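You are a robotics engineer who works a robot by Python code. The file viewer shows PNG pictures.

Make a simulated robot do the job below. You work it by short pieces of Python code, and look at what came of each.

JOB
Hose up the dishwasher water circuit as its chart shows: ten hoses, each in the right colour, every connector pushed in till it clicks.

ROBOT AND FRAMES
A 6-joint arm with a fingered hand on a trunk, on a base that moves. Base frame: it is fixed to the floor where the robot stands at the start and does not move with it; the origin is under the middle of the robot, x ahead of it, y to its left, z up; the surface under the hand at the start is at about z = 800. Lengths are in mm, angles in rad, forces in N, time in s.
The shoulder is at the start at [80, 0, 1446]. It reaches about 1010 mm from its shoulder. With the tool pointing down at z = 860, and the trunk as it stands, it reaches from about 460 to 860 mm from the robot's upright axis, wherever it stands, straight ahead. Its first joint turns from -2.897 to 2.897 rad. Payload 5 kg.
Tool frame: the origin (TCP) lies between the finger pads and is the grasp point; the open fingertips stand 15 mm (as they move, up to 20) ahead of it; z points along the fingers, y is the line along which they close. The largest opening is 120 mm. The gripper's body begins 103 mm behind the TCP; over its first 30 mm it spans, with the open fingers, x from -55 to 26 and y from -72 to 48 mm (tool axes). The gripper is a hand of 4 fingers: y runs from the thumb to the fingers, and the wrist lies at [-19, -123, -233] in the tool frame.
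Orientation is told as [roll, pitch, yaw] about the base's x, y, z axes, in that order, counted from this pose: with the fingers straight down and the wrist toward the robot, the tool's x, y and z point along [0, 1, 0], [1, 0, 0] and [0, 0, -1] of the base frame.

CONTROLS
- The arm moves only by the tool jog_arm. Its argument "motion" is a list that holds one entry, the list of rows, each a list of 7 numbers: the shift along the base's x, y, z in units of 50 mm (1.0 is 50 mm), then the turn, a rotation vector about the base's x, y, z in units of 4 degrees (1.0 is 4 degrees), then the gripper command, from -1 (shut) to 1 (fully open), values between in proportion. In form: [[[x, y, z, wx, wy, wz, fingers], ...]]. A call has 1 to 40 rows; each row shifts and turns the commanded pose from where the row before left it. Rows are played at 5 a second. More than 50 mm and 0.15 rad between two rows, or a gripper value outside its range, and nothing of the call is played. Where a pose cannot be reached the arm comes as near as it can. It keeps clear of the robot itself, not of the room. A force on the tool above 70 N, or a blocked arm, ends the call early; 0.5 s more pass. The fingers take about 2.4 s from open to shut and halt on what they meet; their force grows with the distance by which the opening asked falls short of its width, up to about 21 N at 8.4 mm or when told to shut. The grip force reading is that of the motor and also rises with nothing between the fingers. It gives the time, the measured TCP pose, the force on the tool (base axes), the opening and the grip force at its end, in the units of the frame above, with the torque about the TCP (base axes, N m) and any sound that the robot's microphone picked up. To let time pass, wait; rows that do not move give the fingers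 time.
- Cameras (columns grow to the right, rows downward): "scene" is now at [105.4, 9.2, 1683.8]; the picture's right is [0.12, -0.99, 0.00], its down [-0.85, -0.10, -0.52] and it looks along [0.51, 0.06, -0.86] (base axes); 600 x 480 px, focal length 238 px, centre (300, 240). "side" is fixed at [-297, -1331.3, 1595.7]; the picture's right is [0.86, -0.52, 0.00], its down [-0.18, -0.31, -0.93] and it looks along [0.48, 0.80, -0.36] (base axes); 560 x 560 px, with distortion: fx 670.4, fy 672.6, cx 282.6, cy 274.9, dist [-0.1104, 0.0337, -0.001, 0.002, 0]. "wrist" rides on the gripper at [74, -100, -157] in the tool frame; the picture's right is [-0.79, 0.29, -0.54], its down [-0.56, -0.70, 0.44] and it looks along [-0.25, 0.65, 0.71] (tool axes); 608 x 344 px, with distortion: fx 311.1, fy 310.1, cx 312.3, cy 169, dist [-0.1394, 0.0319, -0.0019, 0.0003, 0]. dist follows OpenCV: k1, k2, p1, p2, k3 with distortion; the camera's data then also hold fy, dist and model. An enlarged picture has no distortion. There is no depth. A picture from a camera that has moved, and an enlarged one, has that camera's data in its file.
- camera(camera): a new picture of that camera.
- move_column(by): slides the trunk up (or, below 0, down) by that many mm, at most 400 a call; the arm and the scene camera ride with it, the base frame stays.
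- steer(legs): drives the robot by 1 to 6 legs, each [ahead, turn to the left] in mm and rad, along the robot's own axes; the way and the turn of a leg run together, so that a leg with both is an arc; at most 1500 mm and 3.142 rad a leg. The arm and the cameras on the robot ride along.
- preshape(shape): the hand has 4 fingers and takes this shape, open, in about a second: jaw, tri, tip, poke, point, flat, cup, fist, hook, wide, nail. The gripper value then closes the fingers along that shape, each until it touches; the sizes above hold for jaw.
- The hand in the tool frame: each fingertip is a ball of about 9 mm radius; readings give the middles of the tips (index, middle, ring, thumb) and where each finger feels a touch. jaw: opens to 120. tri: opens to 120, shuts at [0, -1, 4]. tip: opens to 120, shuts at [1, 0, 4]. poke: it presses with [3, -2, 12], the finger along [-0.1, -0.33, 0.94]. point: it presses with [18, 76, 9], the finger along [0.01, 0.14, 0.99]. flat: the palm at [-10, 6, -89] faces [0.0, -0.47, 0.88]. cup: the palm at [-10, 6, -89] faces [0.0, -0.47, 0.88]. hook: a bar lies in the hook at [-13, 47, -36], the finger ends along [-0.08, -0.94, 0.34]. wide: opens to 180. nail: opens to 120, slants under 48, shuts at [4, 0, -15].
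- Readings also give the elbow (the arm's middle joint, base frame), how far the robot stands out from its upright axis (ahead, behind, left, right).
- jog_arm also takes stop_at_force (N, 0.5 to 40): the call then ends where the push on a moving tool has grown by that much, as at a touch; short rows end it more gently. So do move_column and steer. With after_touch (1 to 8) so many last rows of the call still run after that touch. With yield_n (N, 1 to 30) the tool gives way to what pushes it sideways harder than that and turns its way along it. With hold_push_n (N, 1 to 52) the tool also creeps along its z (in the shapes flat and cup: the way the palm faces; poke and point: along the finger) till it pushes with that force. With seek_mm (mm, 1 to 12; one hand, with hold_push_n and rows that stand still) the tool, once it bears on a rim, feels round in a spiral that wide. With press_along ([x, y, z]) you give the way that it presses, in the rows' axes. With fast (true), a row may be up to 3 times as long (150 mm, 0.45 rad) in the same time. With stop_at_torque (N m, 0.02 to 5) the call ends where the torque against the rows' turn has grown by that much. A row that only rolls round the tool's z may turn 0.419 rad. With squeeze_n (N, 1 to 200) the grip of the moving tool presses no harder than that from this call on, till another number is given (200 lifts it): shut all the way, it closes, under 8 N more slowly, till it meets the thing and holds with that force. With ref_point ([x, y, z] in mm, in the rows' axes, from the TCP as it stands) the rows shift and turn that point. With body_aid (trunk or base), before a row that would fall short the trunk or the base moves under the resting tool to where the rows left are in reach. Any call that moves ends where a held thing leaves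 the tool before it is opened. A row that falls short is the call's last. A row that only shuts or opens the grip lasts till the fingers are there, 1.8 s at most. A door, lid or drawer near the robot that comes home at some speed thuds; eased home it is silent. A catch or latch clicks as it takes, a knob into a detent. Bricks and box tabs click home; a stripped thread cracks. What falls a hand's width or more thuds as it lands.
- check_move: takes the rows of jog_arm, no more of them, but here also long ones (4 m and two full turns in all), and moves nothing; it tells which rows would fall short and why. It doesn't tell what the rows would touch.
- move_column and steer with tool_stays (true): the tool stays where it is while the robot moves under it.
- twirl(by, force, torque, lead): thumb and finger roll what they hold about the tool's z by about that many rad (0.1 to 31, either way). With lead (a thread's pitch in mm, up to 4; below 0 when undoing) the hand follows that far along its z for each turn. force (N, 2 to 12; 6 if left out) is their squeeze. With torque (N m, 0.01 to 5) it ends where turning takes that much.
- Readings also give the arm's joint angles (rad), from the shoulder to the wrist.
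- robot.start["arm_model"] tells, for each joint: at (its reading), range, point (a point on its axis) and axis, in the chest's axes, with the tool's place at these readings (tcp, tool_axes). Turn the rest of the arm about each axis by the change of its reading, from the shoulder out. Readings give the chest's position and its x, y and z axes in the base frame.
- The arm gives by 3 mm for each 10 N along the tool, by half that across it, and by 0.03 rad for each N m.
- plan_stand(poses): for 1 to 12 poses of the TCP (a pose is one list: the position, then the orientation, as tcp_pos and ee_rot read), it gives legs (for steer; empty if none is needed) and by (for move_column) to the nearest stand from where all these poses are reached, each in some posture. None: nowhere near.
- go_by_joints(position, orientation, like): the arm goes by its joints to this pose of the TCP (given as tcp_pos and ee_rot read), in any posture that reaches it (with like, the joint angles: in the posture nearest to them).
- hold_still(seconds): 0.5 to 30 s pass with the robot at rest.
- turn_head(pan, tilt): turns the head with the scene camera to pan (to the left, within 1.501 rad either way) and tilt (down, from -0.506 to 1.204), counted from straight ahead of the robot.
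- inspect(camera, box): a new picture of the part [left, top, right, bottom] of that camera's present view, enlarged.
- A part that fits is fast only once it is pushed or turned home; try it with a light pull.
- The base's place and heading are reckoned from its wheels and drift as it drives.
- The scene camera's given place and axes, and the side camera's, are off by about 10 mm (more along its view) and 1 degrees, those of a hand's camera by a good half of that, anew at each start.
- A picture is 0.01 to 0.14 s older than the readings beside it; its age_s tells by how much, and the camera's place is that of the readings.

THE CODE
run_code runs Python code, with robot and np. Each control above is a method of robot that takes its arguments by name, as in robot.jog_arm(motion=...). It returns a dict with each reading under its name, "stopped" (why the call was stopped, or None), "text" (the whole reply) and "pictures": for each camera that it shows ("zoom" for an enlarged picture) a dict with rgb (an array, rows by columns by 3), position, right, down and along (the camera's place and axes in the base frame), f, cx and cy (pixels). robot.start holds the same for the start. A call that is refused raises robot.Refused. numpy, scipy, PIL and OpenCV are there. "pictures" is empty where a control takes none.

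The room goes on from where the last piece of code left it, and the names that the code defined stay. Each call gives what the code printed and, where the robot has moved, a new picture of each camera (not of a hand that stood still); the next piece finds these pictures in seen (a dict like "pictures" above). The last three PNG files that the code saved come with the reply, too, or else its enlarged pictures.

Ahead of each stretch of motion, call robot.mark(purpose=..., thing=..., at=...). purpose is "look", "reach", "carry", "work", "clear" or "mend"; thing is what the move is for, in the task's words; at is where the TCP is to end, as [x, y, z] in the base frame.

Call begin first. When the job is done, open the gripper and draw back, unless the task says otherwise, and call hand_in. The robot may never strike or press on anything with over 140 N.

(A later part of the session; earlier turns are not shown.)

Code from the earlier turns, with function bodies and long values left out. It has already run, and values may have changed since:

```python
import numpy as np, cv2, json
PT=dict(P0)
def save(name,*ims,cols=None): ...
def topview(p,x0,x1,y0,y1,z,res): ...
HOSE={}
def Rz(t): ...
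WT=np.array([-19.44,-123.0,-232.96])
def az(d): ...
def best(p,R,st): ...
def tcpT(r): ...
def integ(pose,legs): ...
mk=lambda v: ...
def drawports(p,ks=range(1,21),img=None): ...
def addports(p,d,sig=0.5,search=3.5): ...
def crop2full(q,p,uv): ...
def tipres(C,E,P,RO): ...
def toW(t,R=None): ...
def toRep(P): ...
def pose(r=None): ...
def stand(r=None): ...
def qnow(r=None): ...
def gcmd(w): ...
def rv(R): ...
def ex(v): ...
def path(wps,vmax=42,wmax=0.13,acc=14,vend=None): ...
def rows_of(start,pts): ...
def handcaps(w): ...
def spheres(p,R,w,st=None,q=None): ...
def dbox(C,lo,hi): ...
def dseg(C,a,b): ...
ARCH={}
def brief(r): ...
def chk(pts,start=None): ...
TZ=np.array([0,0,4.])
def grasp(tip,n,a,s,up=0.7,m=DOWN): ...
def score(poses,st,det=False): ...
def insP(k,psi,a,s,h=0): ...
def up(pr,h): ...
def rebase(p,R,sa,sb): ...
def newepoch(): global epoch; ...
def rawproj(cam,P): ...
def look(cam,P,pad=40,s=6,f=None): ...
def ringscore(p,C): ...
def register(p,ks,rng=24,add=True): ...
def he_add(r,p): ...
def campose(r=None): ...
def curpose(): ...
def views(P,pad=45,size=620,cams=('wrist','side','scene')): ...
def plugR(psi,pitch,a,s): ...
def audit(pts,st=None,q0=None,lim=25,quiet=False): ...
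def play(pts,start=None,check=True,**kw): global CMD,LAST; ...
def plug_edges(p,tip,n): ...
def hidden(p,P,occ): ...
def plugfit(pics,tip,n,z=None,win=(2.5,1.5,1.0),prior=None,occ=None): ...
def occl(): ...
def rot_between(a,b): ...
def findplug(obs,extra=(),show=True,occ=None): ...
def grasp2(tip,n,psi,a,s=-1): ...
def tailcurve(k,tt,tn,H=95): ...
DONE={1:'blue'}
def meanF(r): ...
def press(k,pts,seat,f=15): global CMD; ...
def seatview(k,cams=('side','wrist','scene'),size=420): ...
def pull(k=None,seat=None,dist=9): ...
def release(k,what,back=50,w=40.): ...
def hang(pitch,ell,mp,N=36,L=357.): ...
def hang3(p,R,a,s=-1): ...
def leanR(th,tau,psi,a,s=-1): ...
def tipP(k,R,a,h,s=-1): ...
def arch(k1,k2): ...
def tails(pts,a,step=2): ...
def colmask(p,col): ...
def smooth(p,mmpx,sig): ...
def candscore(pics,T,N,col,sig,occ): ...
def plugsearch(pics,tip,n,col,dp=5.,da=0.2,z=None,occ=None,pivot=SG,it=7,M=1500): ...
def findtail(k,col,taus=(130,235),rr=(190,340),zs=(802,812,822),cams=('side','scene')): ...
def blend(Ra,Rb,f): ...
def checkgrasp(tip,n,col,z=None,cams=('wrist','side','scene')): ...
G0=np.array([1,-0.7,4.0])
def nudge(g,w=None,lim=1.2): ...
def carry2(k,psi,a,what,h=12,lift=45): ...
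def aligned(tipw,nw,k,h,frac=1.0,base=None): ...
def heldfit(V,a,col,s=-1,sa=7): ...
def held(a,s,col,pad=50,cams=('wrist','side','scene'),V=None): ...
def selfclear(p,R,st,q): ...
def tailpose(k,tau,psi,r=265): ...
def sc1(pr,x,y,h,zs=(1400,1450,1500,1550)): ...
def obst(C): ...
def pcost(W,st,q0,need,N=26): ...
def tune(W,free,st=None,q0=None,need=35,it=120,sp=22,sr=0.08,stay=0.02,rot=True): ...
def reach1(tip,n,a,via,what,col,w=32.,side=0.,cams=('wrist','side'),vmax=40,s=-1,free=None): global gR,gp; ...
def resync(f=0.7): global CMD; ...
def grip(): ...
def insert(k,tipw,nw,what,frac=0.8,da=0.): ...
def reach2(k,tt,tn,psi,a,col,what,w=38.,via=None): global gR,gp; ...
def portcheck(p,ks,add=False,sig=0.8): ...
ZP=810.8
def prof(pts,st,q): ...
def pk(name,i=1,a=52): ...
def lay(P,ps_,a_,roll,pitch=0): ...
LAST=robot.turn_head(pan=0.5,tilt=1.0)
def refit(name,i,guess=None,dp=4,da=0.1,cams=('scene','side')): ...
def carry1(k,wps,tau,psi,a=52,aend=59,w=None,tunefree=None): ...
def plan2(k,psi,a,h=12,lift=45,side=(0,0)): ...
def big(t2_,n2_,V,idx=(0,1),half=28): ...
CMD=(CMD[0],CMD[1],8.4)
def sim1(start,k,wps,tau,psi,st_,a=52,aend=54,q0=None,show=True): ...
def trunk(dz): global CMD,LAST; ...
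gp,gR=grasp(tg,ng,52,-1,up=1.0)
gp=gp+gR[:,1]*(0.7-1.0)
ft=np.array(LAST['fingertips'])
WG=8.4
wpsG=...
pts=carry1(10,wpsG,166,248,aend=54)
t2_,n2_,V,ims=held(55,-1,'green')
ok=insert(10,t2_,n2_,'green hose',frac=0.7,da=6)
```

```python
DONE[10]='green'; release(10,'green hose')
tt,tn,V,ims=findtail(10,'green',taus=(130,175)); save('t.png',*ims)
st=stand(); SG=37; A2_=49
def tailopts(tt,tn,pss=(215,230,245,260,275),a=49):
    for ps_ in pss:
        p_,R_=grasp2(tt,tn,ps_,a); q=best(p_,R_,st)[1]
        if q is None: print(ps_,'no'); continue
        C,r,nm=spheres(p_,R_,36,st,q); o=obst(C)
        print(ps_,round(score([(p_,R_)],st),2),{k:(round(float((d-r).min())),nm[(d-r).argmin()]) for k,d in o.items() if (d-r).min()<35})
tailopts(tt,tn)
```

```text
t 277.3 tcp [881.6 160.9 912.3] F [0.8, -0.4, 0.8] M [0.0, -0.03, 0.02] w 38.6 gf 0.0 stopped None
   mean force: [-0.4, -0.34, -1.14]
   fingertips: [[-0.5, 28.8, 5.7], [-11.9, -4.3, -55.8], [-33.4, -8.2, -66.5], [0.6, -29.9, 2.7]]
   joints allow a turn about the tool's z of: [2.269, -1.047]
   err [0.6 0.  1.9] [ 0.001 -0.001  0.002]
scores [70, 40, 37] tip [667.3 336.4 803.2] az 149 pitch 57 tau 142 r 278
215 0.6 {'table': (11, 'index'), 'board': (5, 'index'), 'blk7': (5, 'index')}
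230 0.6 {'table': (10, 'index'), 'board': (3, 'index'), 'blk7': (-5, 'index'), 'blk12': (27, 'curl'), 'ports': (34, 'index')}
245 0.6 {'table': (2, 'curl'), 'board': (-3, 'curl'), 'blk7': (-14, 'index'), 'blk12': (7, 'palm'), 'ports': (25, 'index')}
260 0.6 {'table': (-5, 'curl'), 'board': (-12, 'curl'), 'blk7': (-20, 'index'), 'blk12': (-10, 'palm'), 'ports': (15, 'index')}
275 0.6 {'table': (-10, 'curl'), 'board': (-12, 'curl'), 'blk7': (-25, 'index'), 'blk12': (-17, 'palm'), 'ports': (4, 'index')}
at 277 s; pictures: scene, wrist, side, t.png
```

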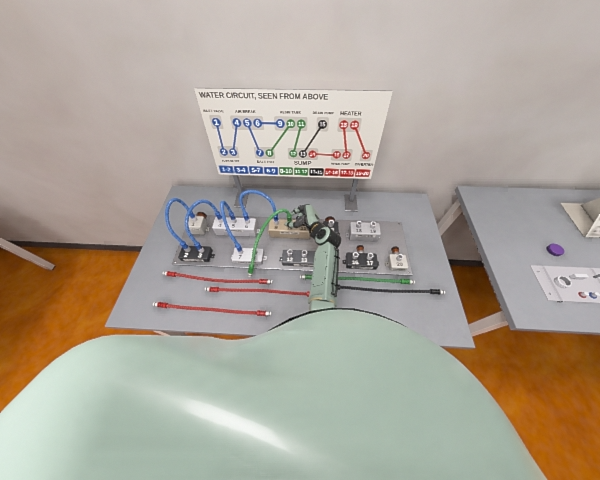

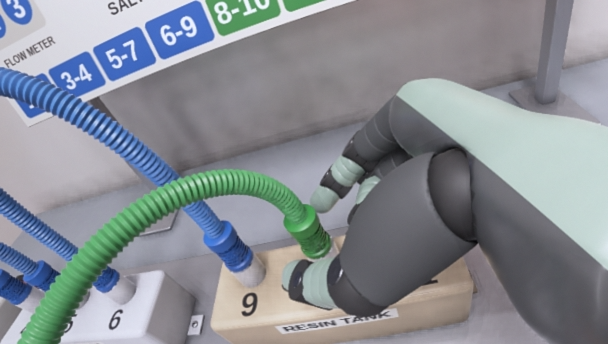

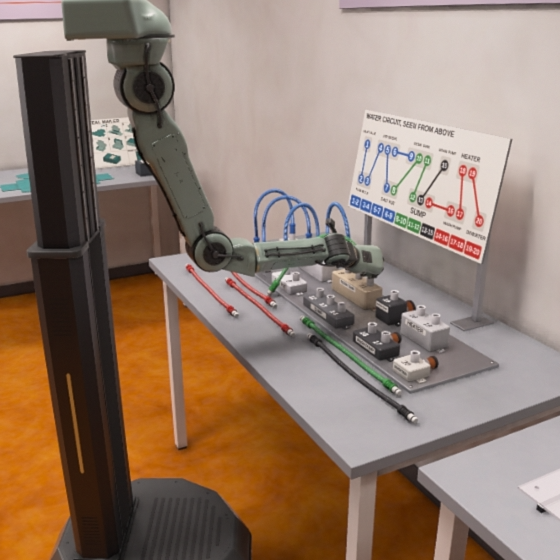

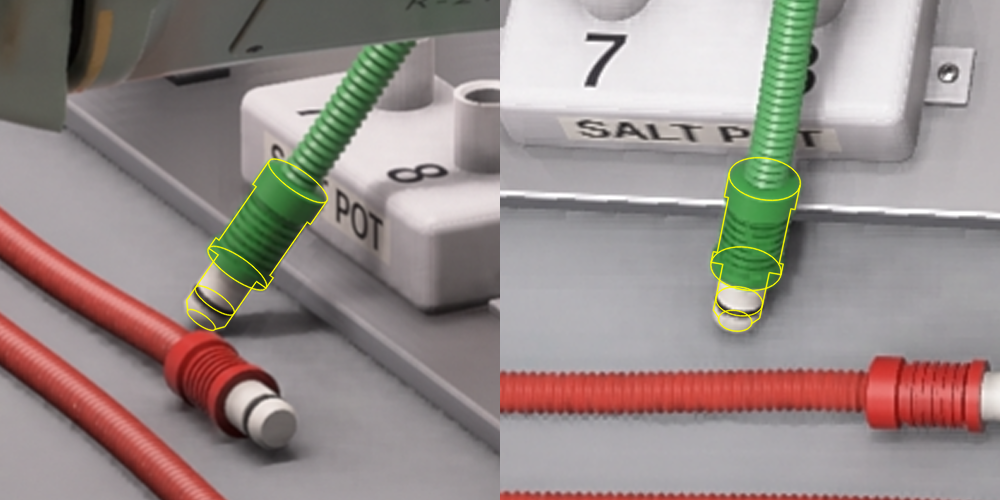

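```python
tailopts(tt,tn,(165,175,185,195,205))
print(); tailopts(tt,tn,(185,195,205),a=43)
for ps_ in (190,205,220,235):
    p_,R_=insP(8,ps_,A2_,-1); C,r,nm=spheres(p_,R_,18,st,best(p_,R_,st)[1]); o=obst(C); C2,r2,nm2=spheres(p_,R_,40,st,best(p_,R_,st)[1])
    print(ps_,round(score([(p_,R_)],st),2),{k:(round(float((d-r).min())),nm[(d-r).argmin()]) for k,d in o.items() if (d-r).min()<50},(obst(C2)['5-7']-r2).min().round())
```

```text
165 0.14 {'table': (21, 'index'), 'board': (23, 'index'), 'blk7': (14, 'thumb'), '5-7': (27, 'cam')}
175 0.23 {'table': (18, 'index'), 'board': (18, 'index'), 'blk7': (18, 'thumb')}
185 0.36 {'table': (16, 'index'), 'board': (14, 'index'), 'blk7': (19, 'index')}
195 0.5 {'table': (14, 'index'), 'board': (10, 'index'), 'blk7': (15, 'index')}
205 0.6 {'table': (13, 'index'), 'board': (7, 'index'), 'blk7': (10, 'index')}

185 0.3 {'table': (16, 'index'), 'board': (14, 'index'), 'blk7': (19, 'index')}
195 0.43 {'table': (14, 'index'), 'board': (10, 'index'), 'blk7': (14, 'index')}
205 0.56 {'table': (13, 'index'), 'board': (7, 'index'), 'blk7': (8, 'index')}
190 0.43 {'blk7': (29, 'thumb'), 'ports': (9, 'thumb'), '5-7': (26, 'thumb')} 16.0
205 0.6 {'blk7': (29, 'thumb'), 'ports': (9, 'thumb'), '5-7': (29, 'thumb')} 21.0
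220 0.6 {'blk7': (29, 'thumb'), 'ports': (9, 'thumb'), '5-7': (32, 'thumb')} 28.0
235 0.49 {'blk7': (29, 'thumb'), 'ports': (9, 'thumb'), '5-7': (37, 'thumb')} 35.0
at 277 s; pictures: none, as the robot has not moved
```

```python
def plan_r2(k,tt,tn,psi,a,w=36.,via=None,it=100,back=45):
    global gp,gR
    gp,gR=grasp2(tt,tn,psi,a); gp=gp+gR@(TZ-G0); ARCH['cur']=tailcurve(k,tt,tn)
    w1=(CMD[0]-CMD[1][:,2]*38+[0,0,16],CMD[1],40.); pre=(gp-gR[:,2]*back,gR,w)
    mid=(w1[0]+pre[0])/2+az(psi+25)*45; mid[2]=950
    W=tune([CMD,w1,(mid if via is None else np.array(via,float),blend(CMD[1],gR,.55),40.),pre,(gp,gR,w)],[2],need=32,it=it)
    pts=path(W,vmax=36,vend=3.5); audit(pts,lim=60); print([np.round(x[0]).tolist() for x in W])
    print('hose gap',[int((obst(C)['cur']-r).min()) for C,r,_ in (spheres(*x) for x in pts)]); return pts
def go_r2(pts,k,tt,tn,col,what):
    robot.mark(purpose='reach',thing='free end of the %s from port %d'%(what,k),at=toRep(gp).round().tolist())
    play(pts); resync(); return checkgrasp(tt,tn,col)
pts=plan_r2(10,tt,tn,192,A2_)
```

```text
tune 19 -> 14 [[-18.0, -70.0, -5.0]]
rows 20 min margin 0.34 at 14 max dq 0.25 q end [-1.15  0.1   1.6  -0.41 -1.55  2.25]
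{'table': (14.2, 'index', 19), 'board': (10.9, 'index', 19), 'blk7': (16.6, 'index', 19), 'blk9': (33.4, 'thumb', 0), 'blk12': (51.5, 'index', 11), 'ports': (12.2, 'curl', 0), '6-9': (46.6, 'thumb', 0), 'cur': (12.9, 'index', 0)}
[[882.0, 161.0, 911.0], [870.0, 133.0, 950.0], [715.0, 123.0, 945.0], [667.0, 306.0, 875.0], [682.0, 324.0, 837.0]]
hose gap [12, 16, 27, 43, 71, 104, 121, 123, 109, 88, 67, 50, 38, 31, 28, 21, 15, 14, 14, 14]
at 277 s; pictures: none, as the robot has not moved
```

```python
WG=11.5
t_,n_,g=go_r2(pts,10,tt,tn,'green','green hose')
```

```text
t 281.6 tcp [682.4 325.6 838.6] F [0.0, -0.2, 0.2] M [-0.03, 0.01, -0.01] w 37.1 gf 0.0 stopped None
   fingertips: [[1.2, 27.4, 5.3], [-11.9, -4.3, -55.8], [-33.4, -8.2, -66.5], [0.2, -29.0, 3.4]]
   joints allow a turn about the tool's z of: [1.047, -1.396]
   err [-0.   1.3  1.8] [ 0.001 -0.005  0.002]
moved [-0.4 -0.4  0. ] [-0.02 -0.01  0.01] grip point in tool [0.4 1.5 5.3]
at 282 s; pictures: scene, wrist, side, t.png
```

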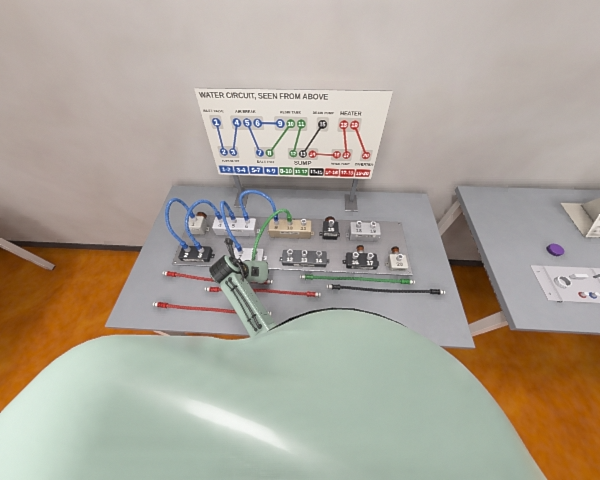

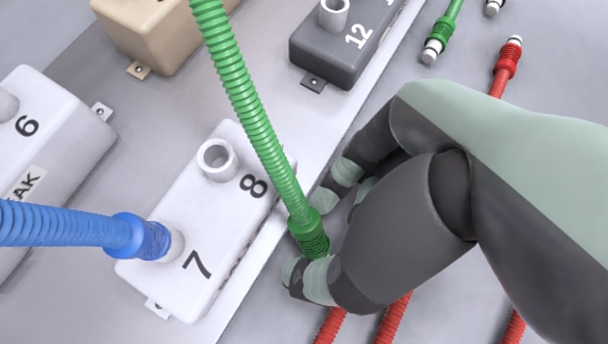

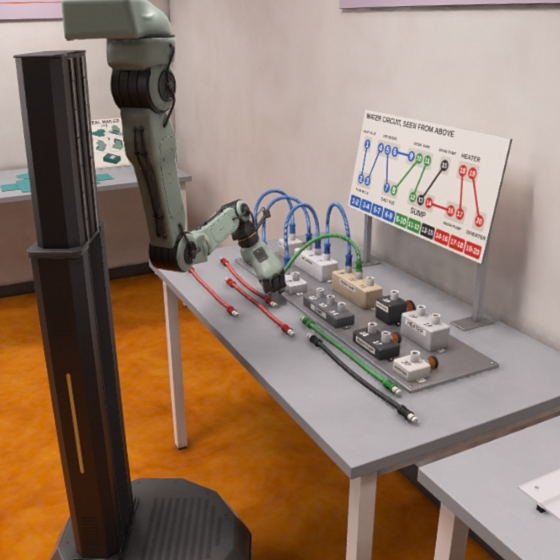

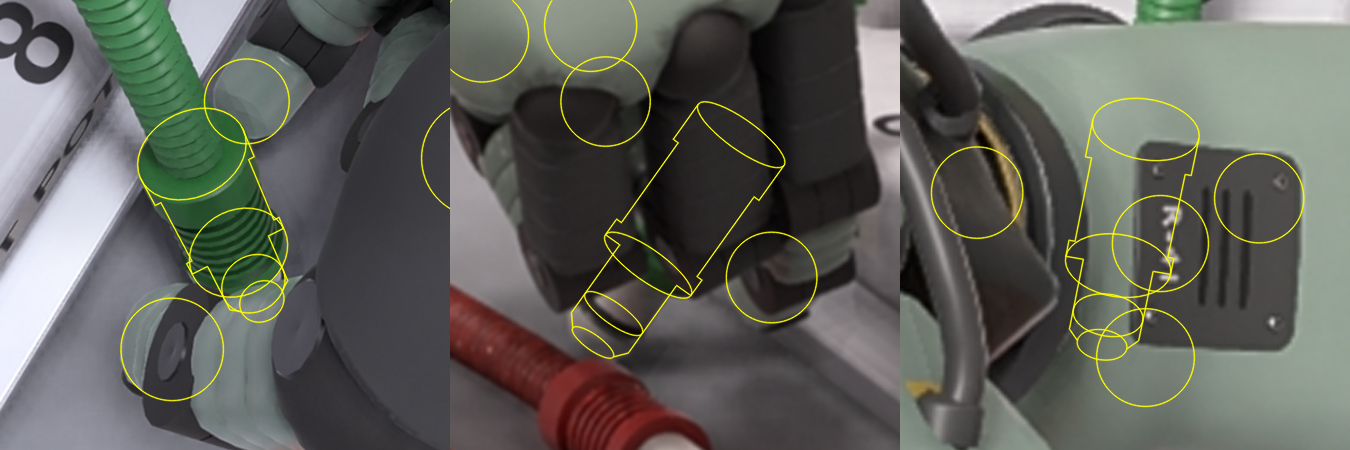

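```python
def gripat(g,w=11.5,f=0.8):
    d=(g-G0)*f; play([(CMD[0]+CMD[1]@d,CMD[1],w),(CMD[0]+CMD[1]@d,CMD[1],w)],check=False); ft=np.array(LAST['fingertips']); print('shear',(ft[0]-ft[3]).round(1)); resync()
gripat(g)
if LAST['grip_force']>5 and LAST['gripper_width']>13:
    if LAST['grip_force']<8: WG=8.4
    carry2(8,222,A2_,'green hose',lift=55)
    t2_,n2_,V,ims=held(A2_,-1,'green'); save('t.png',*ims); print((t2_-PT[8]).round(1))
```

```text
t 282.5 tcp [683.1 323.7 838.2] F [1.0, 0.0, 0.3] M [-0.02, -0.03, 0.0] w 13.5 gf 12.3 stopped None
   fingertips: [[1.1, 16.8, 6.3], [-11.9, -4.3, -55.8], [-33.4, -8.2, -66.5], [0.2, -18.8, 3.7]]
   touch: [[1.1, 9.3, 6.1], -, -, [0.2, -9.1, 4.0]]
   joints allow a turn about the tool's z of: [1.047, -1.396]
   err [0.9 0.3 1.8] [-0.001 -0.003  0.001]
shear [ 0.9 35.6  2.6]
rows 13 min margin 0.44 at 1 max dq 0.11 q end [-1.05 -0.07  1.74 -0.66 -0.85  1.89]
{'table': (27.4, 'index', 0), 'board': (22.8, 'index', 0), 'blk7': (17.0, 'index', 0)}
t 285.7 tcp [753.4 311.2 917.8] F [-0.7, -0.3, -0.2] M [0.0, 0.01, 0.03] w 16.7 gf 14.2 stopped None
   fingertips: [[2.7, 15.8, 4.9], [-11.6, -2.9, -68.7], [-33.1, -4.3, -77.6], [1.2, -17.6, 3.1]]
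   touch: [[2.4, 8.3, 4.2], -, -, [1.4, -10.3, 2.8]]
   joints allow a turn about the tool's z of: [1.92, -0.698]
   err [ 0.3 -0.3  0.3] [ 0.003 -0.002  0.001]
cands [(np.float64(44.0), [0.0, 0.0, 0.0]), (np.float64(43.9), [0.1, -0.0, 0.0]), (np.float64(43.9), [0.1, -0.0, -0.0]), (np.float64(32.8), [-2.4, -1.1, 0.3])]
plug in tool [-26.8   0.2  28.8] [-0.755  0.001  0.656] a=49.0 grip pt [1.1 0.1 4.5] world [757.1 314.5 878.7] [ 0.003  0.002 -1.   ]
[ 1.3  0.5 12.9]
at 286 s; pictures: scene, wrist, side, t.png
```

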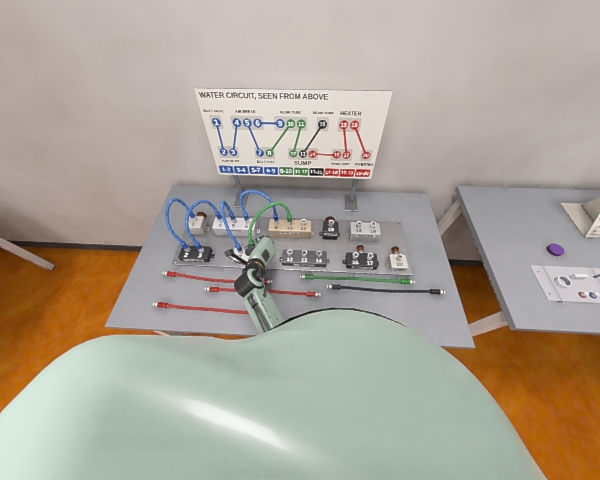

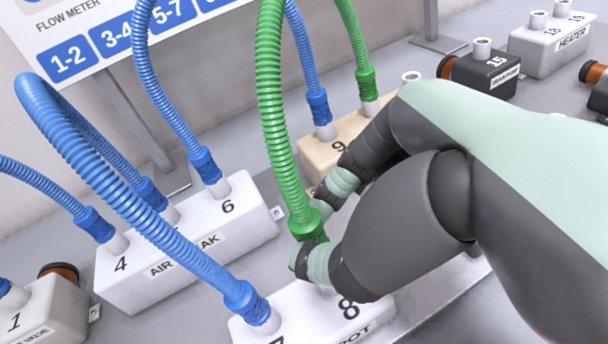

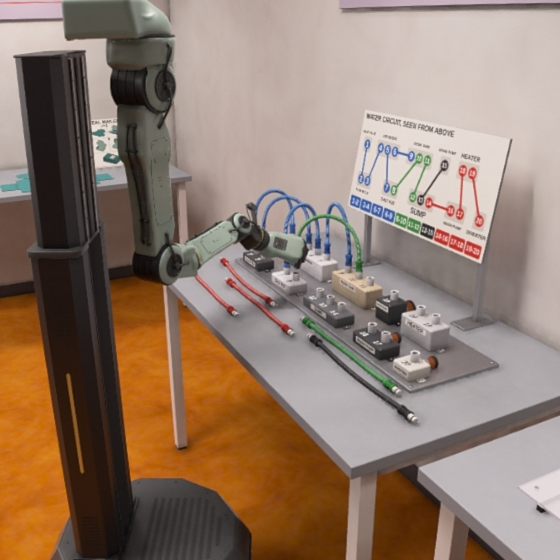

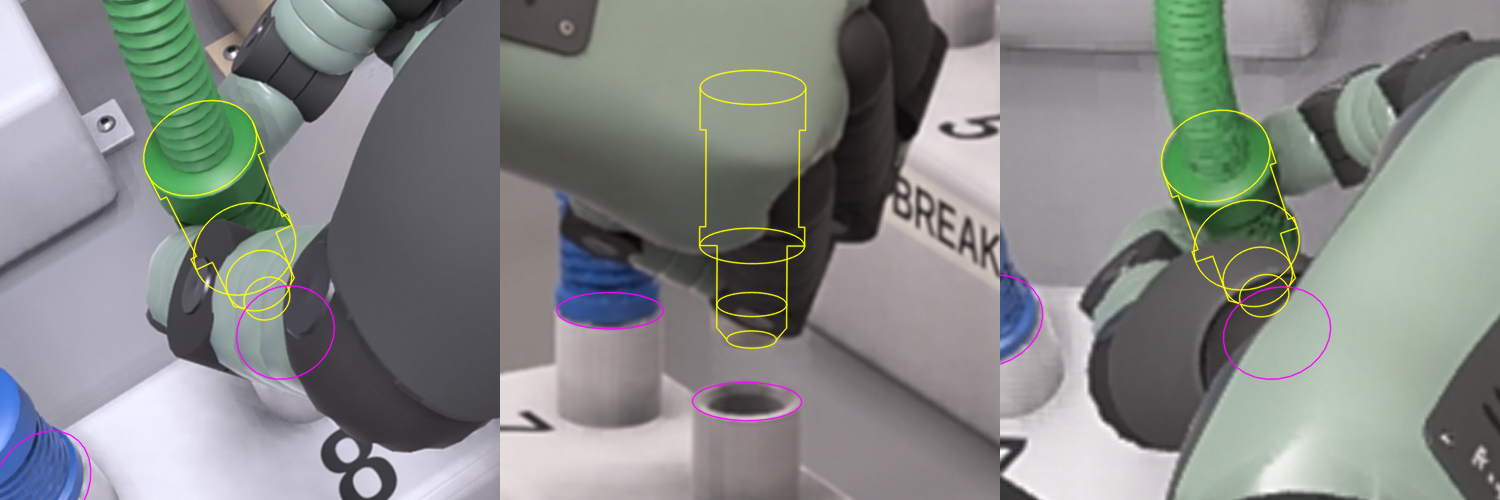

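```python
ok=insert(8,t2_+[-0.4,0,0],n2_,'green hose'); print(ok)
if ok:
    DONE[8]='green'; w1=release(8,'green hose'); ARCH['8-10']=arch(8,10)
```

```text
rows 8 min margin 0.83 at 0 max dq 0.05 q end [-1.05 -0.06  1.62 -0.73 -0.76  1.99]
{'ports': (3.0, 'thumb', 7)}
t 287.6 tcp [752.3 310.8 896.2] F [0.5, -0.6, 4.4] M [-0.01, -0.05, -0.01] w 16.2 gf 12.8 stopped None
   fingertips: [[2.7, 15.8, 4.9], [-11.6, -2.9, -68.7], [-33.1, -4.3, -77.6], [1.3, -17.1, 2.8]]
   touch: [[3.7, 9.2, 4.8], -, -, [1.5, -10.6, 3.7]]
   joints allow a turn about the tool's z of: [1.92, -0.698]
   err [-1.4 -0.2  0.3] [ 0.004 -0.003  0.002]
t 290.7 tcp [752.8 311.8 885.5] F [0.8, 0.0, 2.6] M [-0.03, -0.03, -0.02] w 14.7 gf 21.5 stopped stopped in row 13: the force on the tool changed by as much as was asked; the commanded pose now lies on the row's line, as far along as the tool got
   fingertips: [[2.2, 14.9, 4.6], [-11.6, -2.9, -68.7], [-33.0, -5.5, -77.3], [1.1, -17.0, 2.8]]
   touch: [[2.4, 9.4, 5.5], -, -, [3.1, -9.7, 4.4]]
   joints allow a turn about the tool's z of: [1.92, -4.363]
   heard: snap
   stopped in row 13: the force on the tool changed by as much as was asked; the commanded pose now lies on the row's line, as far along as the tool got
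t 292.5 tcp [752.  311.9 884.7] F [2.7, -0.7, -1.7] M [-0.02, -0.02, -0.03] w 14.3 gf 20.6 stopped stopped in row 7: the force on the tool changed by as much as was asked; the commanded pose now lies on the row's line, as far along as the tool got
   fingertips: [[2.0, 15.7, 5.8], [-11.6, -2.9, -68.7], [-33.0, -5.5, -77.3], [-0.6, -16.8, 2.4]]
   touch: [[2.8, 10.2, 4.3], -, -, [1.3, -9.6, 4.0]]
   joints allow a turn about the tool's z of: [1.92, -4.363]
   stopped in row 7: the force on the tool changed by as much as was asked; the commanded pose now lies on the row's line, as far along as the tool got
pull holds rise 0.4
True
t 294.2 tcp [751.9 311.5 886.8] F [-0.2, -0.1, 0.3] M [0.03, 0.0, 0.03] w 39.8 gf 0.0 stopped None
   mean force: [0.67, -0.01, -0.56]
   fingertips: [[0.5, 30.4, 5.1], [-11.6, -3.4, -58.2], [-32.1, -9.1, -65.4], [0.3, -30.0, 3.3]]
   joints allow a turn about the tool's z of: [1.92, -4.363]
   err [-0.8 -0.5  1.4] [ 0.002  0.    -0.   ]
at 294 s; pictures: scene, wrist, side
```

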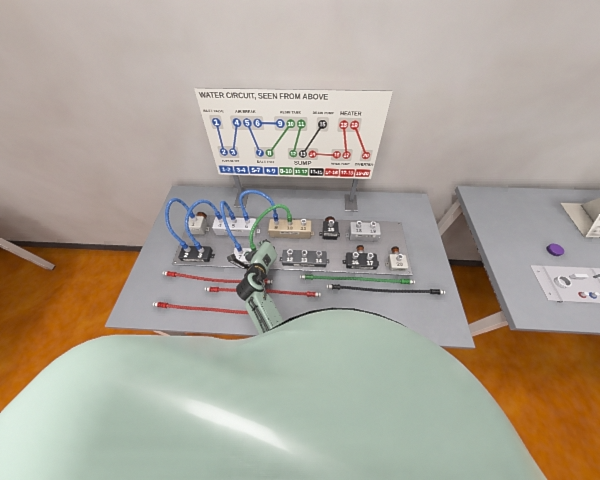

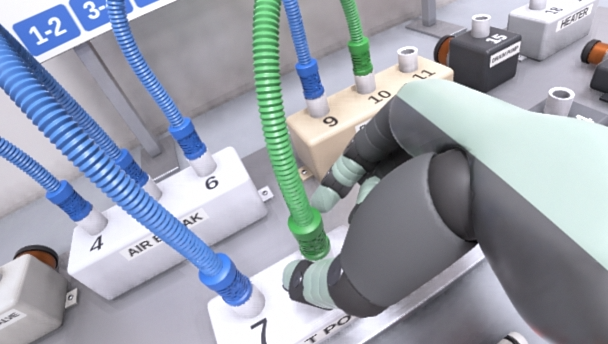

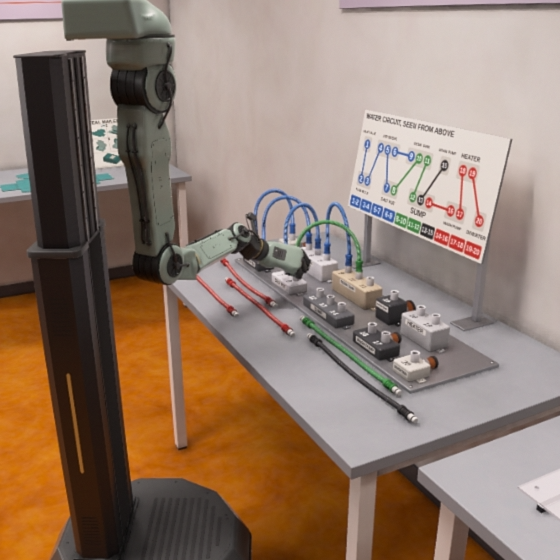

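```python
SG=36
ims=refit('G2',1)+refit('K',1)
c0=np.array([625,-300,807.]); ps=look('scene',c0,130); pd=look('side',c0,130)
def grid(im,x1,y1,res,step=20):
    im=im.copy()
    for k in range(0,im.shape[0],int(step/res)): im[k,::4]=(255,255,0)
    for k in range(0,im.shape[1],int(step/res)): im[::4,k]=(255,255,0)
    return im
save('t.png',grid(topview(ps,560,720,-400,-220,807.3,.25),720,-220,.25),grid(topview(pd,560,720,-400,-220,807.3,.25),720,-220,.25))
```

```text
G2 1 [ 620.8 -337.2  810.8] az 265.9 moved [ 0.2 -0.  -0. ]
K 1 [ 574.7 -443.3  810.8] az 265.6 moved [0.1 0.  0. ]
at 294 s; pictures: t.png
```

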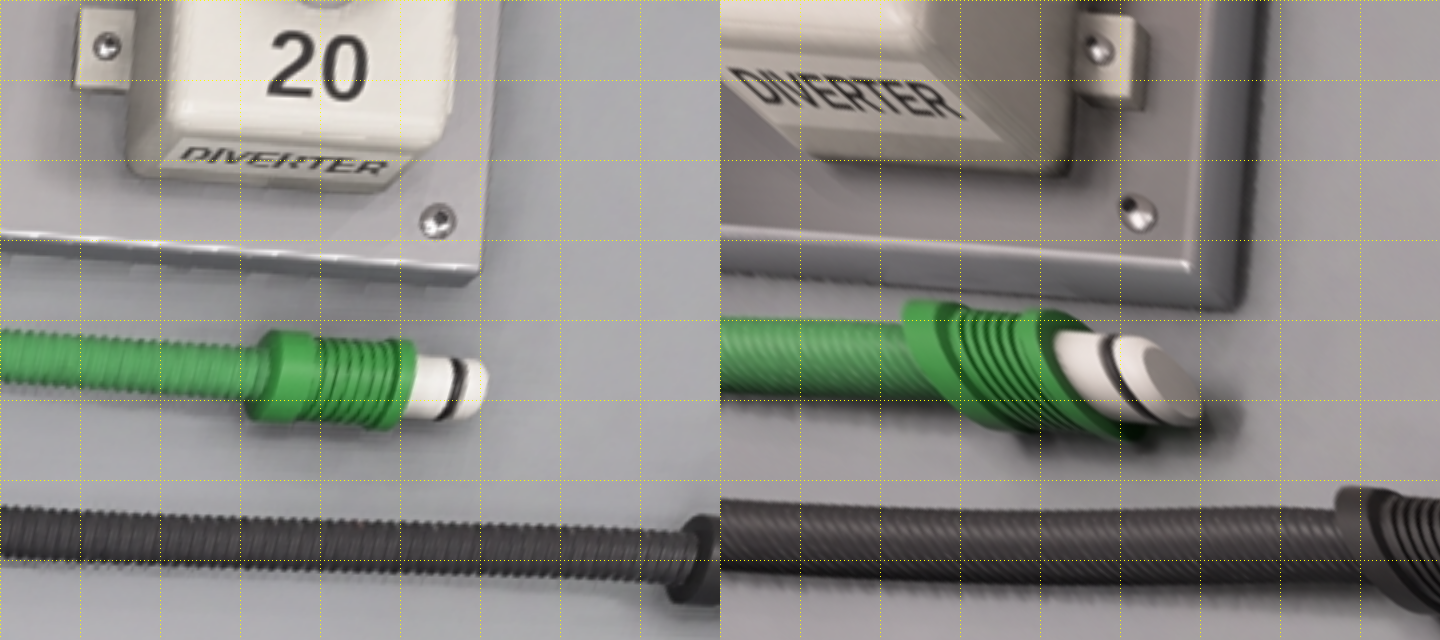

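```python
tip,n=HOSE['G2'][1]; A1_=54
gp,gR=grasp(tip,n,A1_,-1,up=1.3); gp=gp+gR[:,1]*0.3
c,R,_=CMD
W=[CMD,(c-R[:,2]*42+[0,0,8],R,38.),(np.array([660,60,950.]),blend(R,gR,.45),32.),(np.array([622,-235,915.]),blend(R,gR,.95),27.),(gp+[-1,0,45]-n*4,gR,26.5),(gp,gR,26.5)]
W=tune(W,[2,3],it=140); pts=path(W,vmax=40,vend=3.); audit(pts,lim=50); print([np.round(x[0]).tolist() for x in W])
ptsR=pts
wpsG2=[((622,-285,860),20,87,266),((650,-240,940),50,95,266),((720,-160,1005),69,122,260),((790,-40,1028),74,158,252),((850,65,1005),80,184,246)]
pts=sim1((gp,gR,8.4),11,wpsG2,190,243,stand(),a=54,aend=58)
print([ (float(x[0])) for x in prof(pts,stand(),best(gp,gR,stand())[1])[::3]])
```

```text
tune 36 -> 36 [[0.0, 0.0, 0.0], [5.0, 10.0, -8.0]]
rows 26 min margin 0.37 at 8 max dq 0.25 q end [ 0.23  0.04  1.5   0.03 -0.68 -0.92]
{'table': (2.3, 'thumb', 25), 'board': (-1.1, 'index', 25), 'blk7': (36.3, 'thumb', 0), 'blk16': (46.5, 'palm', 25), 'blk20': (-7.6, 'index', 25), 'ports': (20.4, 'index', 25), '5-7': (34.0, 'thumb', 0), '8-10': (12.2, 'index', 0), 'column': (49.0, 'upper', 7)}
[[752.0, 312.0, 885.0], [729.0, 291.0, 921.0], [660.0, 60.0, 950.0], [627.0, -225.0, 907.0], [623.0, -295.0, 860.0], [624.0, -299.0, 815.0]]
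rows 33 min margin 0.42 at 12 max dq 0.11 q end [-0.23  0.2   1.35  1.08 -0.72 -0.02]
{'table': (5.5, 'thumb', 0), 'board': (4.6, 'index', 0), 'blk20': (-4.9, 'index', 0), 'ports': (22.3, 'curl', 0), '8-10': (41.8, 'thumb', 32)}
0 [ 623. -298.  819.] tail [ 636. -116.  467.] board 22
3 [ 622. -289.  849.] tail [635. -84. 523.] board 26
6 [ 626. -275.  884.] tail [633. -49. 588.] board 29
9 [ 640. -254.  921.] tail [634. -11. 657.] board 29
12 [ 665. -222.  961.] tail [624.  29. 728.] board 40
15 [ 708. -175.  998.] tail [596.  60. 793.] board 74
18 [ 749. -114. 1018.] tail [558.  65. 826.] board 116
21 [ 786.  -48. 1028.] tail [548.  61. 840.] blk12 127
24 [ 823.   18. 1021.] tail [565.  64. 842.] blk12 110
27 [858.  76. 995.] tail [598.  48. 825.] blk12 72
30 [872.  96. 956.] tail [613.  53. 793.] blk12 44
32 [875. 100. 946.] tail [616.  57. 784.] blk12 38
[1.05, 0.97, 0.71, 0.51, 0.42, 0.46, 0.6, 0.78, 0.97, 1.08, 1.02]
at 294 s; pictures: none, as the robot has not moved
```

```python
robot.mark(purpose='reach',thing='second green hose',at=toRep(gp).round().tolist())
play(ptsR); resync()
t_,n_,g=checkgrasp(tip,n,'green',z=ZP,cams=('wrist','side'))
```

```text
t 300.1 tcp [ 622.  -301.1  820.6] F [-8.0, 0.8, 8.6] M [0.21, -0.6, 0.18] w 25.0 gf 0.1 stopped None
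   fingertips: [[0.8, 19.5, 4.8], [-11.6, -4.2, -55.0], [-32.4, -8.3, -65.5], [0.2, -23.0, 3.7]]
   touch: [[8.6, 46.2, -36.7], -, -, -]
   joints allow a turn about the tool's z of: [0.349, -2.618]
   err [-1.6 -2.   5.2] [ 0.001 -0.017  0.001]
moved [-2.1 -1.6  0. ] [-0.09  0.01 -0.  ] grip point in tool [4.  2.2 9.2]
at 300 s; pictures: scene, wrist, side, t.png
```

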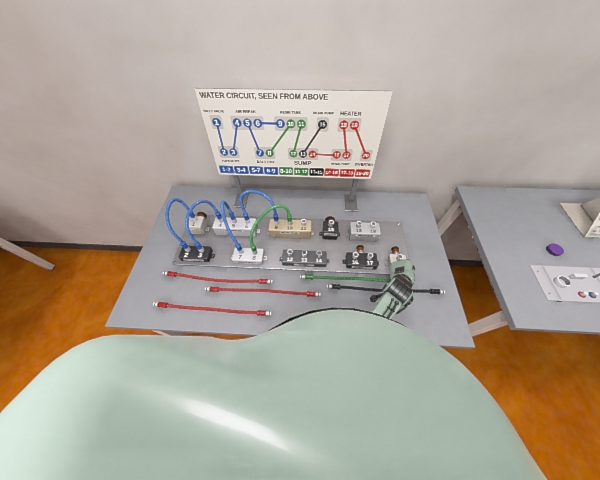

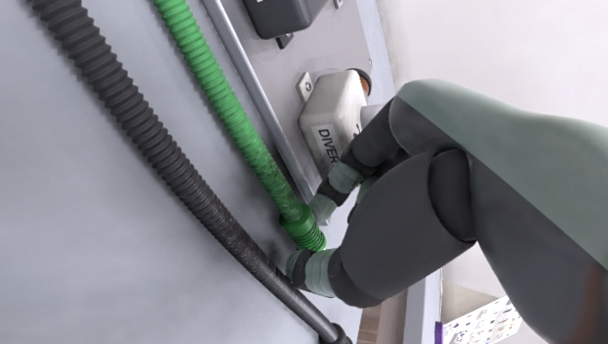

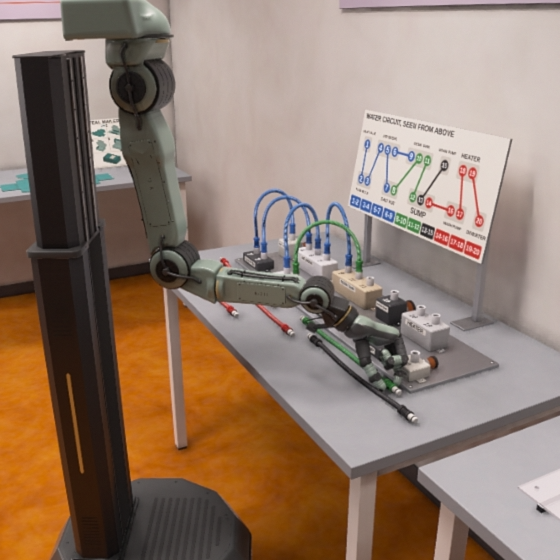

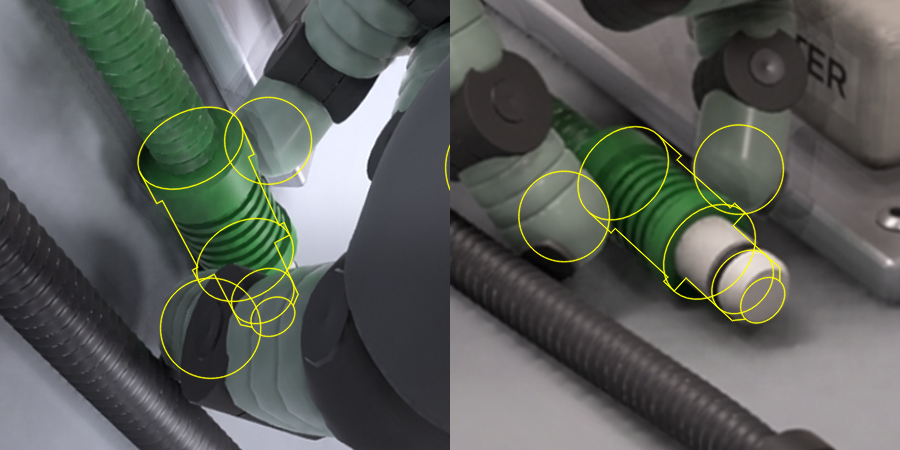

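```python
gp0,gR0=grasp(tip,n,57,-1,up=1.3)
Rn=Rz(np.radians(6))@ex(n*np.radians(5))@gR0
print('wrist shift',((Rn-gR0)@WT).round(0), 'pip',((Rn-gR0)@np.array([8.6,46.2,-36.7])).round(1))
gc=tip-n*SG+[0,0,1.5]; pn=gc-Rn@TZ+Rn[:,1]*0.3
pts=path([CMD,(pn+[0,0,4],Rn,26.5),(pn,Rn,26.5)],vmax=10,wmax=.06,vend=3)
robot.mark(purpose='mend',thing='second green hose',at=toRep(pn).round().tolist())
if ((Rn-gR0)@WT)[0]<0:
    play(pts+[pts[-1]]); resync(); t_,n_,g=checkgrasp(tip,n,'green',z=ZP,cams=('wrist','side'))
```

```text
wrist shift [-29. -13. -12.] pip [-5.2  4.8  3.9]
t 301.5 tcp [ 621.5 -298.8  818.9] F [-1.2, 1.6, 2.1] M [-0.01, -0.06, 0.02] w 27.8 gf 0.1 stopped None
   fingertips: [[1.1, 22.5, 4.4], [-11.6, -4.2, -55.0], [-32.4, -8.3, -65.5], [0.2, -23.0, 3.7]]
   touch: [[3.8, 29.6, 10.9], -, -, -]
   joints allow a turn about the tool's z of: [0.349, -2.618]
   err [-1.4 -0.3  3.2] [ 0.003 -0.005 -0.002]
moved [-0.7 -0.2  0. ] [-0.04  0.   -0.  ] grip point in tool [2.5 1.5 8.1]
at 301 s; pictures: scene, wrist, side, t.png
```

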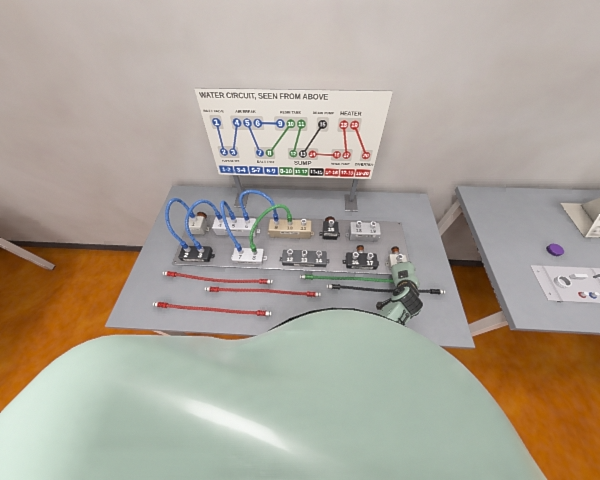

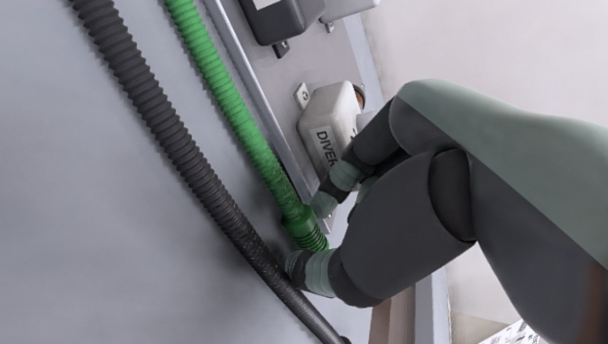

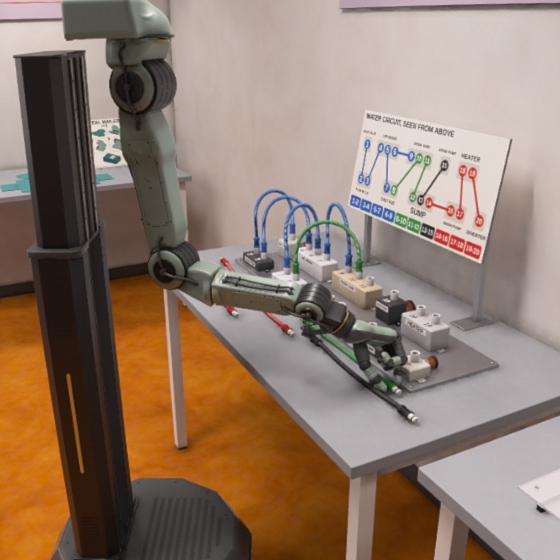

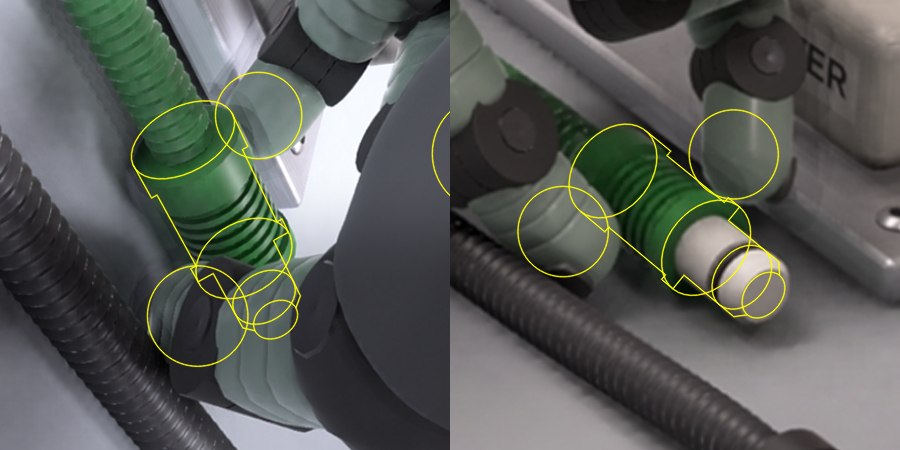

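```python
WG=11.5
robot.mark(purpose='reach',thing='second green hose',at=toRep(CMD[0]).round().tolist())
play([(CMD[0]+[-0.3,0,-0.3],CMD[1],WG)]*2,check=False); ft=np.array(LAST['fingertips']); print('shear',(ft[0]-ft[3]).round(1))
t_,n_,g=checkgrasp(tip,n,'green',cams=('wrist','side'))
```

```text
t 302.8 tcp [ 622.4 -298.9  817.6] F [0.4, 0.3, 0.6] M [0.0, 0.04, 0.02] w 18.9 gf 8.3 stopped None
   fingertips: [[3.1, 16.1, 3.0], [-11.0, -4.1, -62.6], [-33.0, -7.3, -72.1], [-0.1, -16.8, 3.0]]
   touch: [[3.2, 9.9, 4.9], -, -, [-0.2, -9.8, 3.6]]
   joints allow a turn about the tool's z of: [0.349, -2.618]
   err [-0.9 -0.1  2.1] [ 0.004 -0.001 -0.003]
shear [ 3.2 32.9  0. ]
moved [ 0.7 -0.  -0.2] [ 0.09 -0.   -0.07] grip point in tool [ 0.7 -1.6  4.9]
at 303 s; pictures: scene, wrist, side, t.png
```

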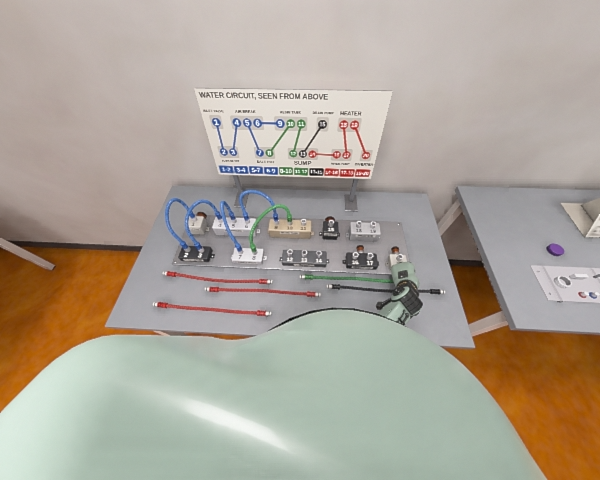

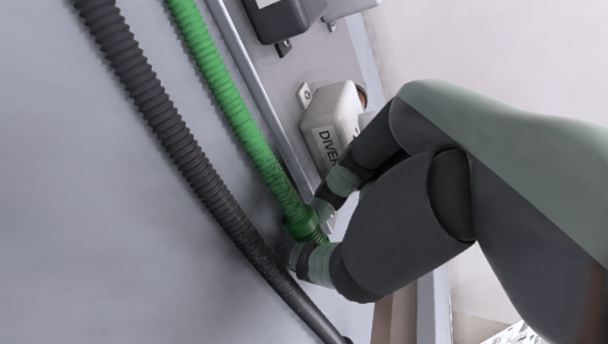

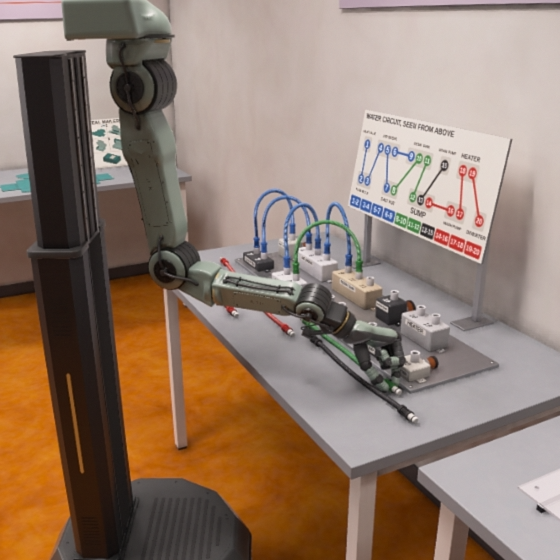

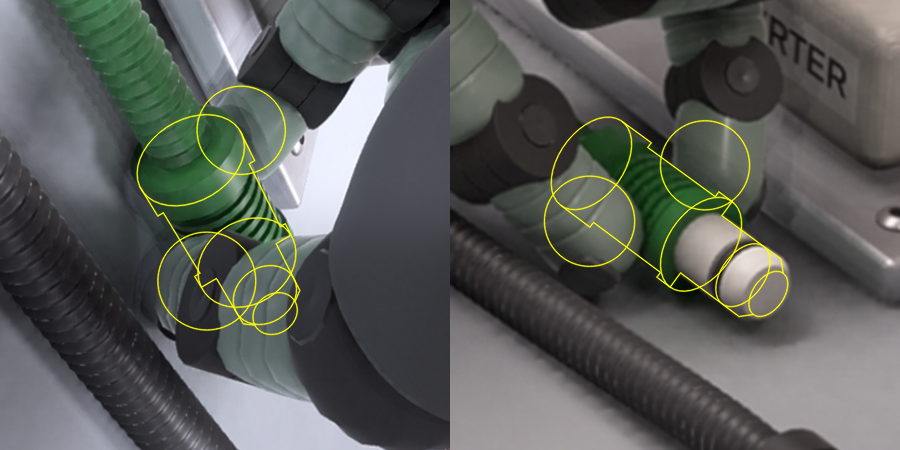

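```python
st=stand()
for a_ in (57,63,68):
  for ps_ in (225,235,245):
    p_,R_=insP(11,ps_,a_,-1); C,r,nm=spheres(p_,R_,18,st,best(p_,R_,st)[1]); o=obst(C); o15=np.hypot(np.maximum(np.hypot(*(C-PT[15])[:,:2].T)-11,0),np.maximum(C[:,2]-PT[15][2],0))-r
    print(a_,ps_,{k:(round(float((d-r).min())),nm[(d-r).argmin()]) for k,d in o.items() if (d-r).min()<30},'p15',round(o15.min()))
WG=8.4
wpsG2=[((616,-288,862),16,91,271),((642,-240,942),48,95,268),((718,-160,1005),69,122,260),((795,-40,1028),74,157,248),((852,65,1005),80,183,240)]
pts=carry1(11,wpsG2,188,236,a=57,aend=61)
```

```text
57 225 {'blk9': (28, 'thumb'), 'blk15': (26, 'curl'), 'ports': (8, 'thumb')} p15 26
57 235 {'blk9': (28, 'thumb'), 'blk15': (26, 'curl'), 'ports': (8, 'thumb')} p15 21
57 245 {'blk9': (28, 'thumb'), 'blk15': (27, 'curl'), 'ports': (8, 'thumb')} p15 21
63 225 {'blk9': (24, 'curl'), 'blk15': (21, 'curl'), 'ports': (8, 'thumb')} p15 22
63 235 {'blk9': (27, 'curl'), 'blk15': (20, 'curl'), 'ports': (8, 'thumb')} p15 14
63 245 {'blk9': (28, 'thumb'), 'blk15': (21, 'curl'), 'ports': (8, 'thumb')} p15 9
68 225 {'blk9': (20, 'curl'), 'blk15': (17, 'curl'), 'ports': (8, 'thumb')} p15 19
68 235 {'blk9': (23, 'curl'), 'blk15': (16, 'curl'), 'ports': (8, 'curl')} p15 8
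68 245 {'blk9': (25, 'curl'), 'blk15': (17, 'curl'), 'ports': (-1, 'palm')} p15 -1
rows 33 min margin 0.38 at 12 max dq 0.14 q end [-0.27  0.15  1.37  1.09 -0.57  0.05]
{'table': (5.3, 'thumb', 0), 'board': (7.2, 'index', 0), 'blk20': (2.9, 'index', 0), 'ports': (28.7, 'curl', 0), '8-10': (39.5, 'thumb', 32)}
0 [ 622. -298.  820.] tail [ 617. -115.  468.] board 26
3 [ 616. -289.  858.] tail [612. -84. 531.] board 41
6 [ 621. -273.  896.] tail [618. -47. 598.] board 41
9 [ 635. -250.  929.] tail [623.  -9. 664.] board 39
12 [ 661. -219.  965.] tail [619.  32. 732.] board 45
15 [ 705. -175.  998.] tail [594.  61. 793.] board 77
18 [ 749. -116. 1018.] tail [561.  66. 825.] board 114
21 [ 789.  -51. 1028.] tail [554.  64. 840.] blk12 121
24 [ 825.   16. 1021.] tail [569.  68. 842.] blk12 107
27 [859.  76. 996.] tail [598.  55. 826.] blk12 72
30 [872.  96. 956.] tail [612.  63. 793.] blk12 46
32 [874. 100. 945.] tail [615.  66. 784.] blk12 40
at 303 s; pictures: none, as the robot has not moved
```

```python
robot.mark(purpose='carry',thing='green hose connector to port 11',at=toRep(pts[-1][0]).round().tolist())
play(pts+[pts[-1]]); resync()
t2_,n2_,V,ims=held(60,-1,'green'); save('t.png',*ims); print((t2_-PT[11]).round(1))
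```

```text
t 306.3 tcp [ 673.4 -205.4  981.6] F [0.2, 0.2, 0.4] M [0.0, 0.0, -0.02] w 11.7 gf 9.4 stopped stopped in row 16: the held thing left the tool; the commanded pose is now the measured one
   fingertips: [[3.0, 9.4, 3.6], [-12.2, -4.5, -57.6], [-33.2, -8.8, -67.0], [-0.4, -11.4, 1.5]]
   joints allow a turn about the tool's z of: [1.745, -1.047]
   stopped in row 16: the held thing left the tool; the commanded pose is now the measured one
cands [(np.float64(4.5), [0.0, 0.0, 0.0]), (np.float64(4.4), [2.5, 8.0, -3.2]), (np.float64(4.2), [0.8, 3.3, -0.9]), (np.float64(2.1), [1.2, -0.1, -0.0])]
plug in tool [-32.9  -1.3  17.5] [-0.916  0.002  0.402] a=66.3 grip pt [ 0.  -1.4  3.1] world [ 677.  -224.7  949.6] [ 0.106 -0.57  -0.815]
[-203.  -328.4   55.6]
at 306 s; pictures: scene, wrist, side, t.png
```

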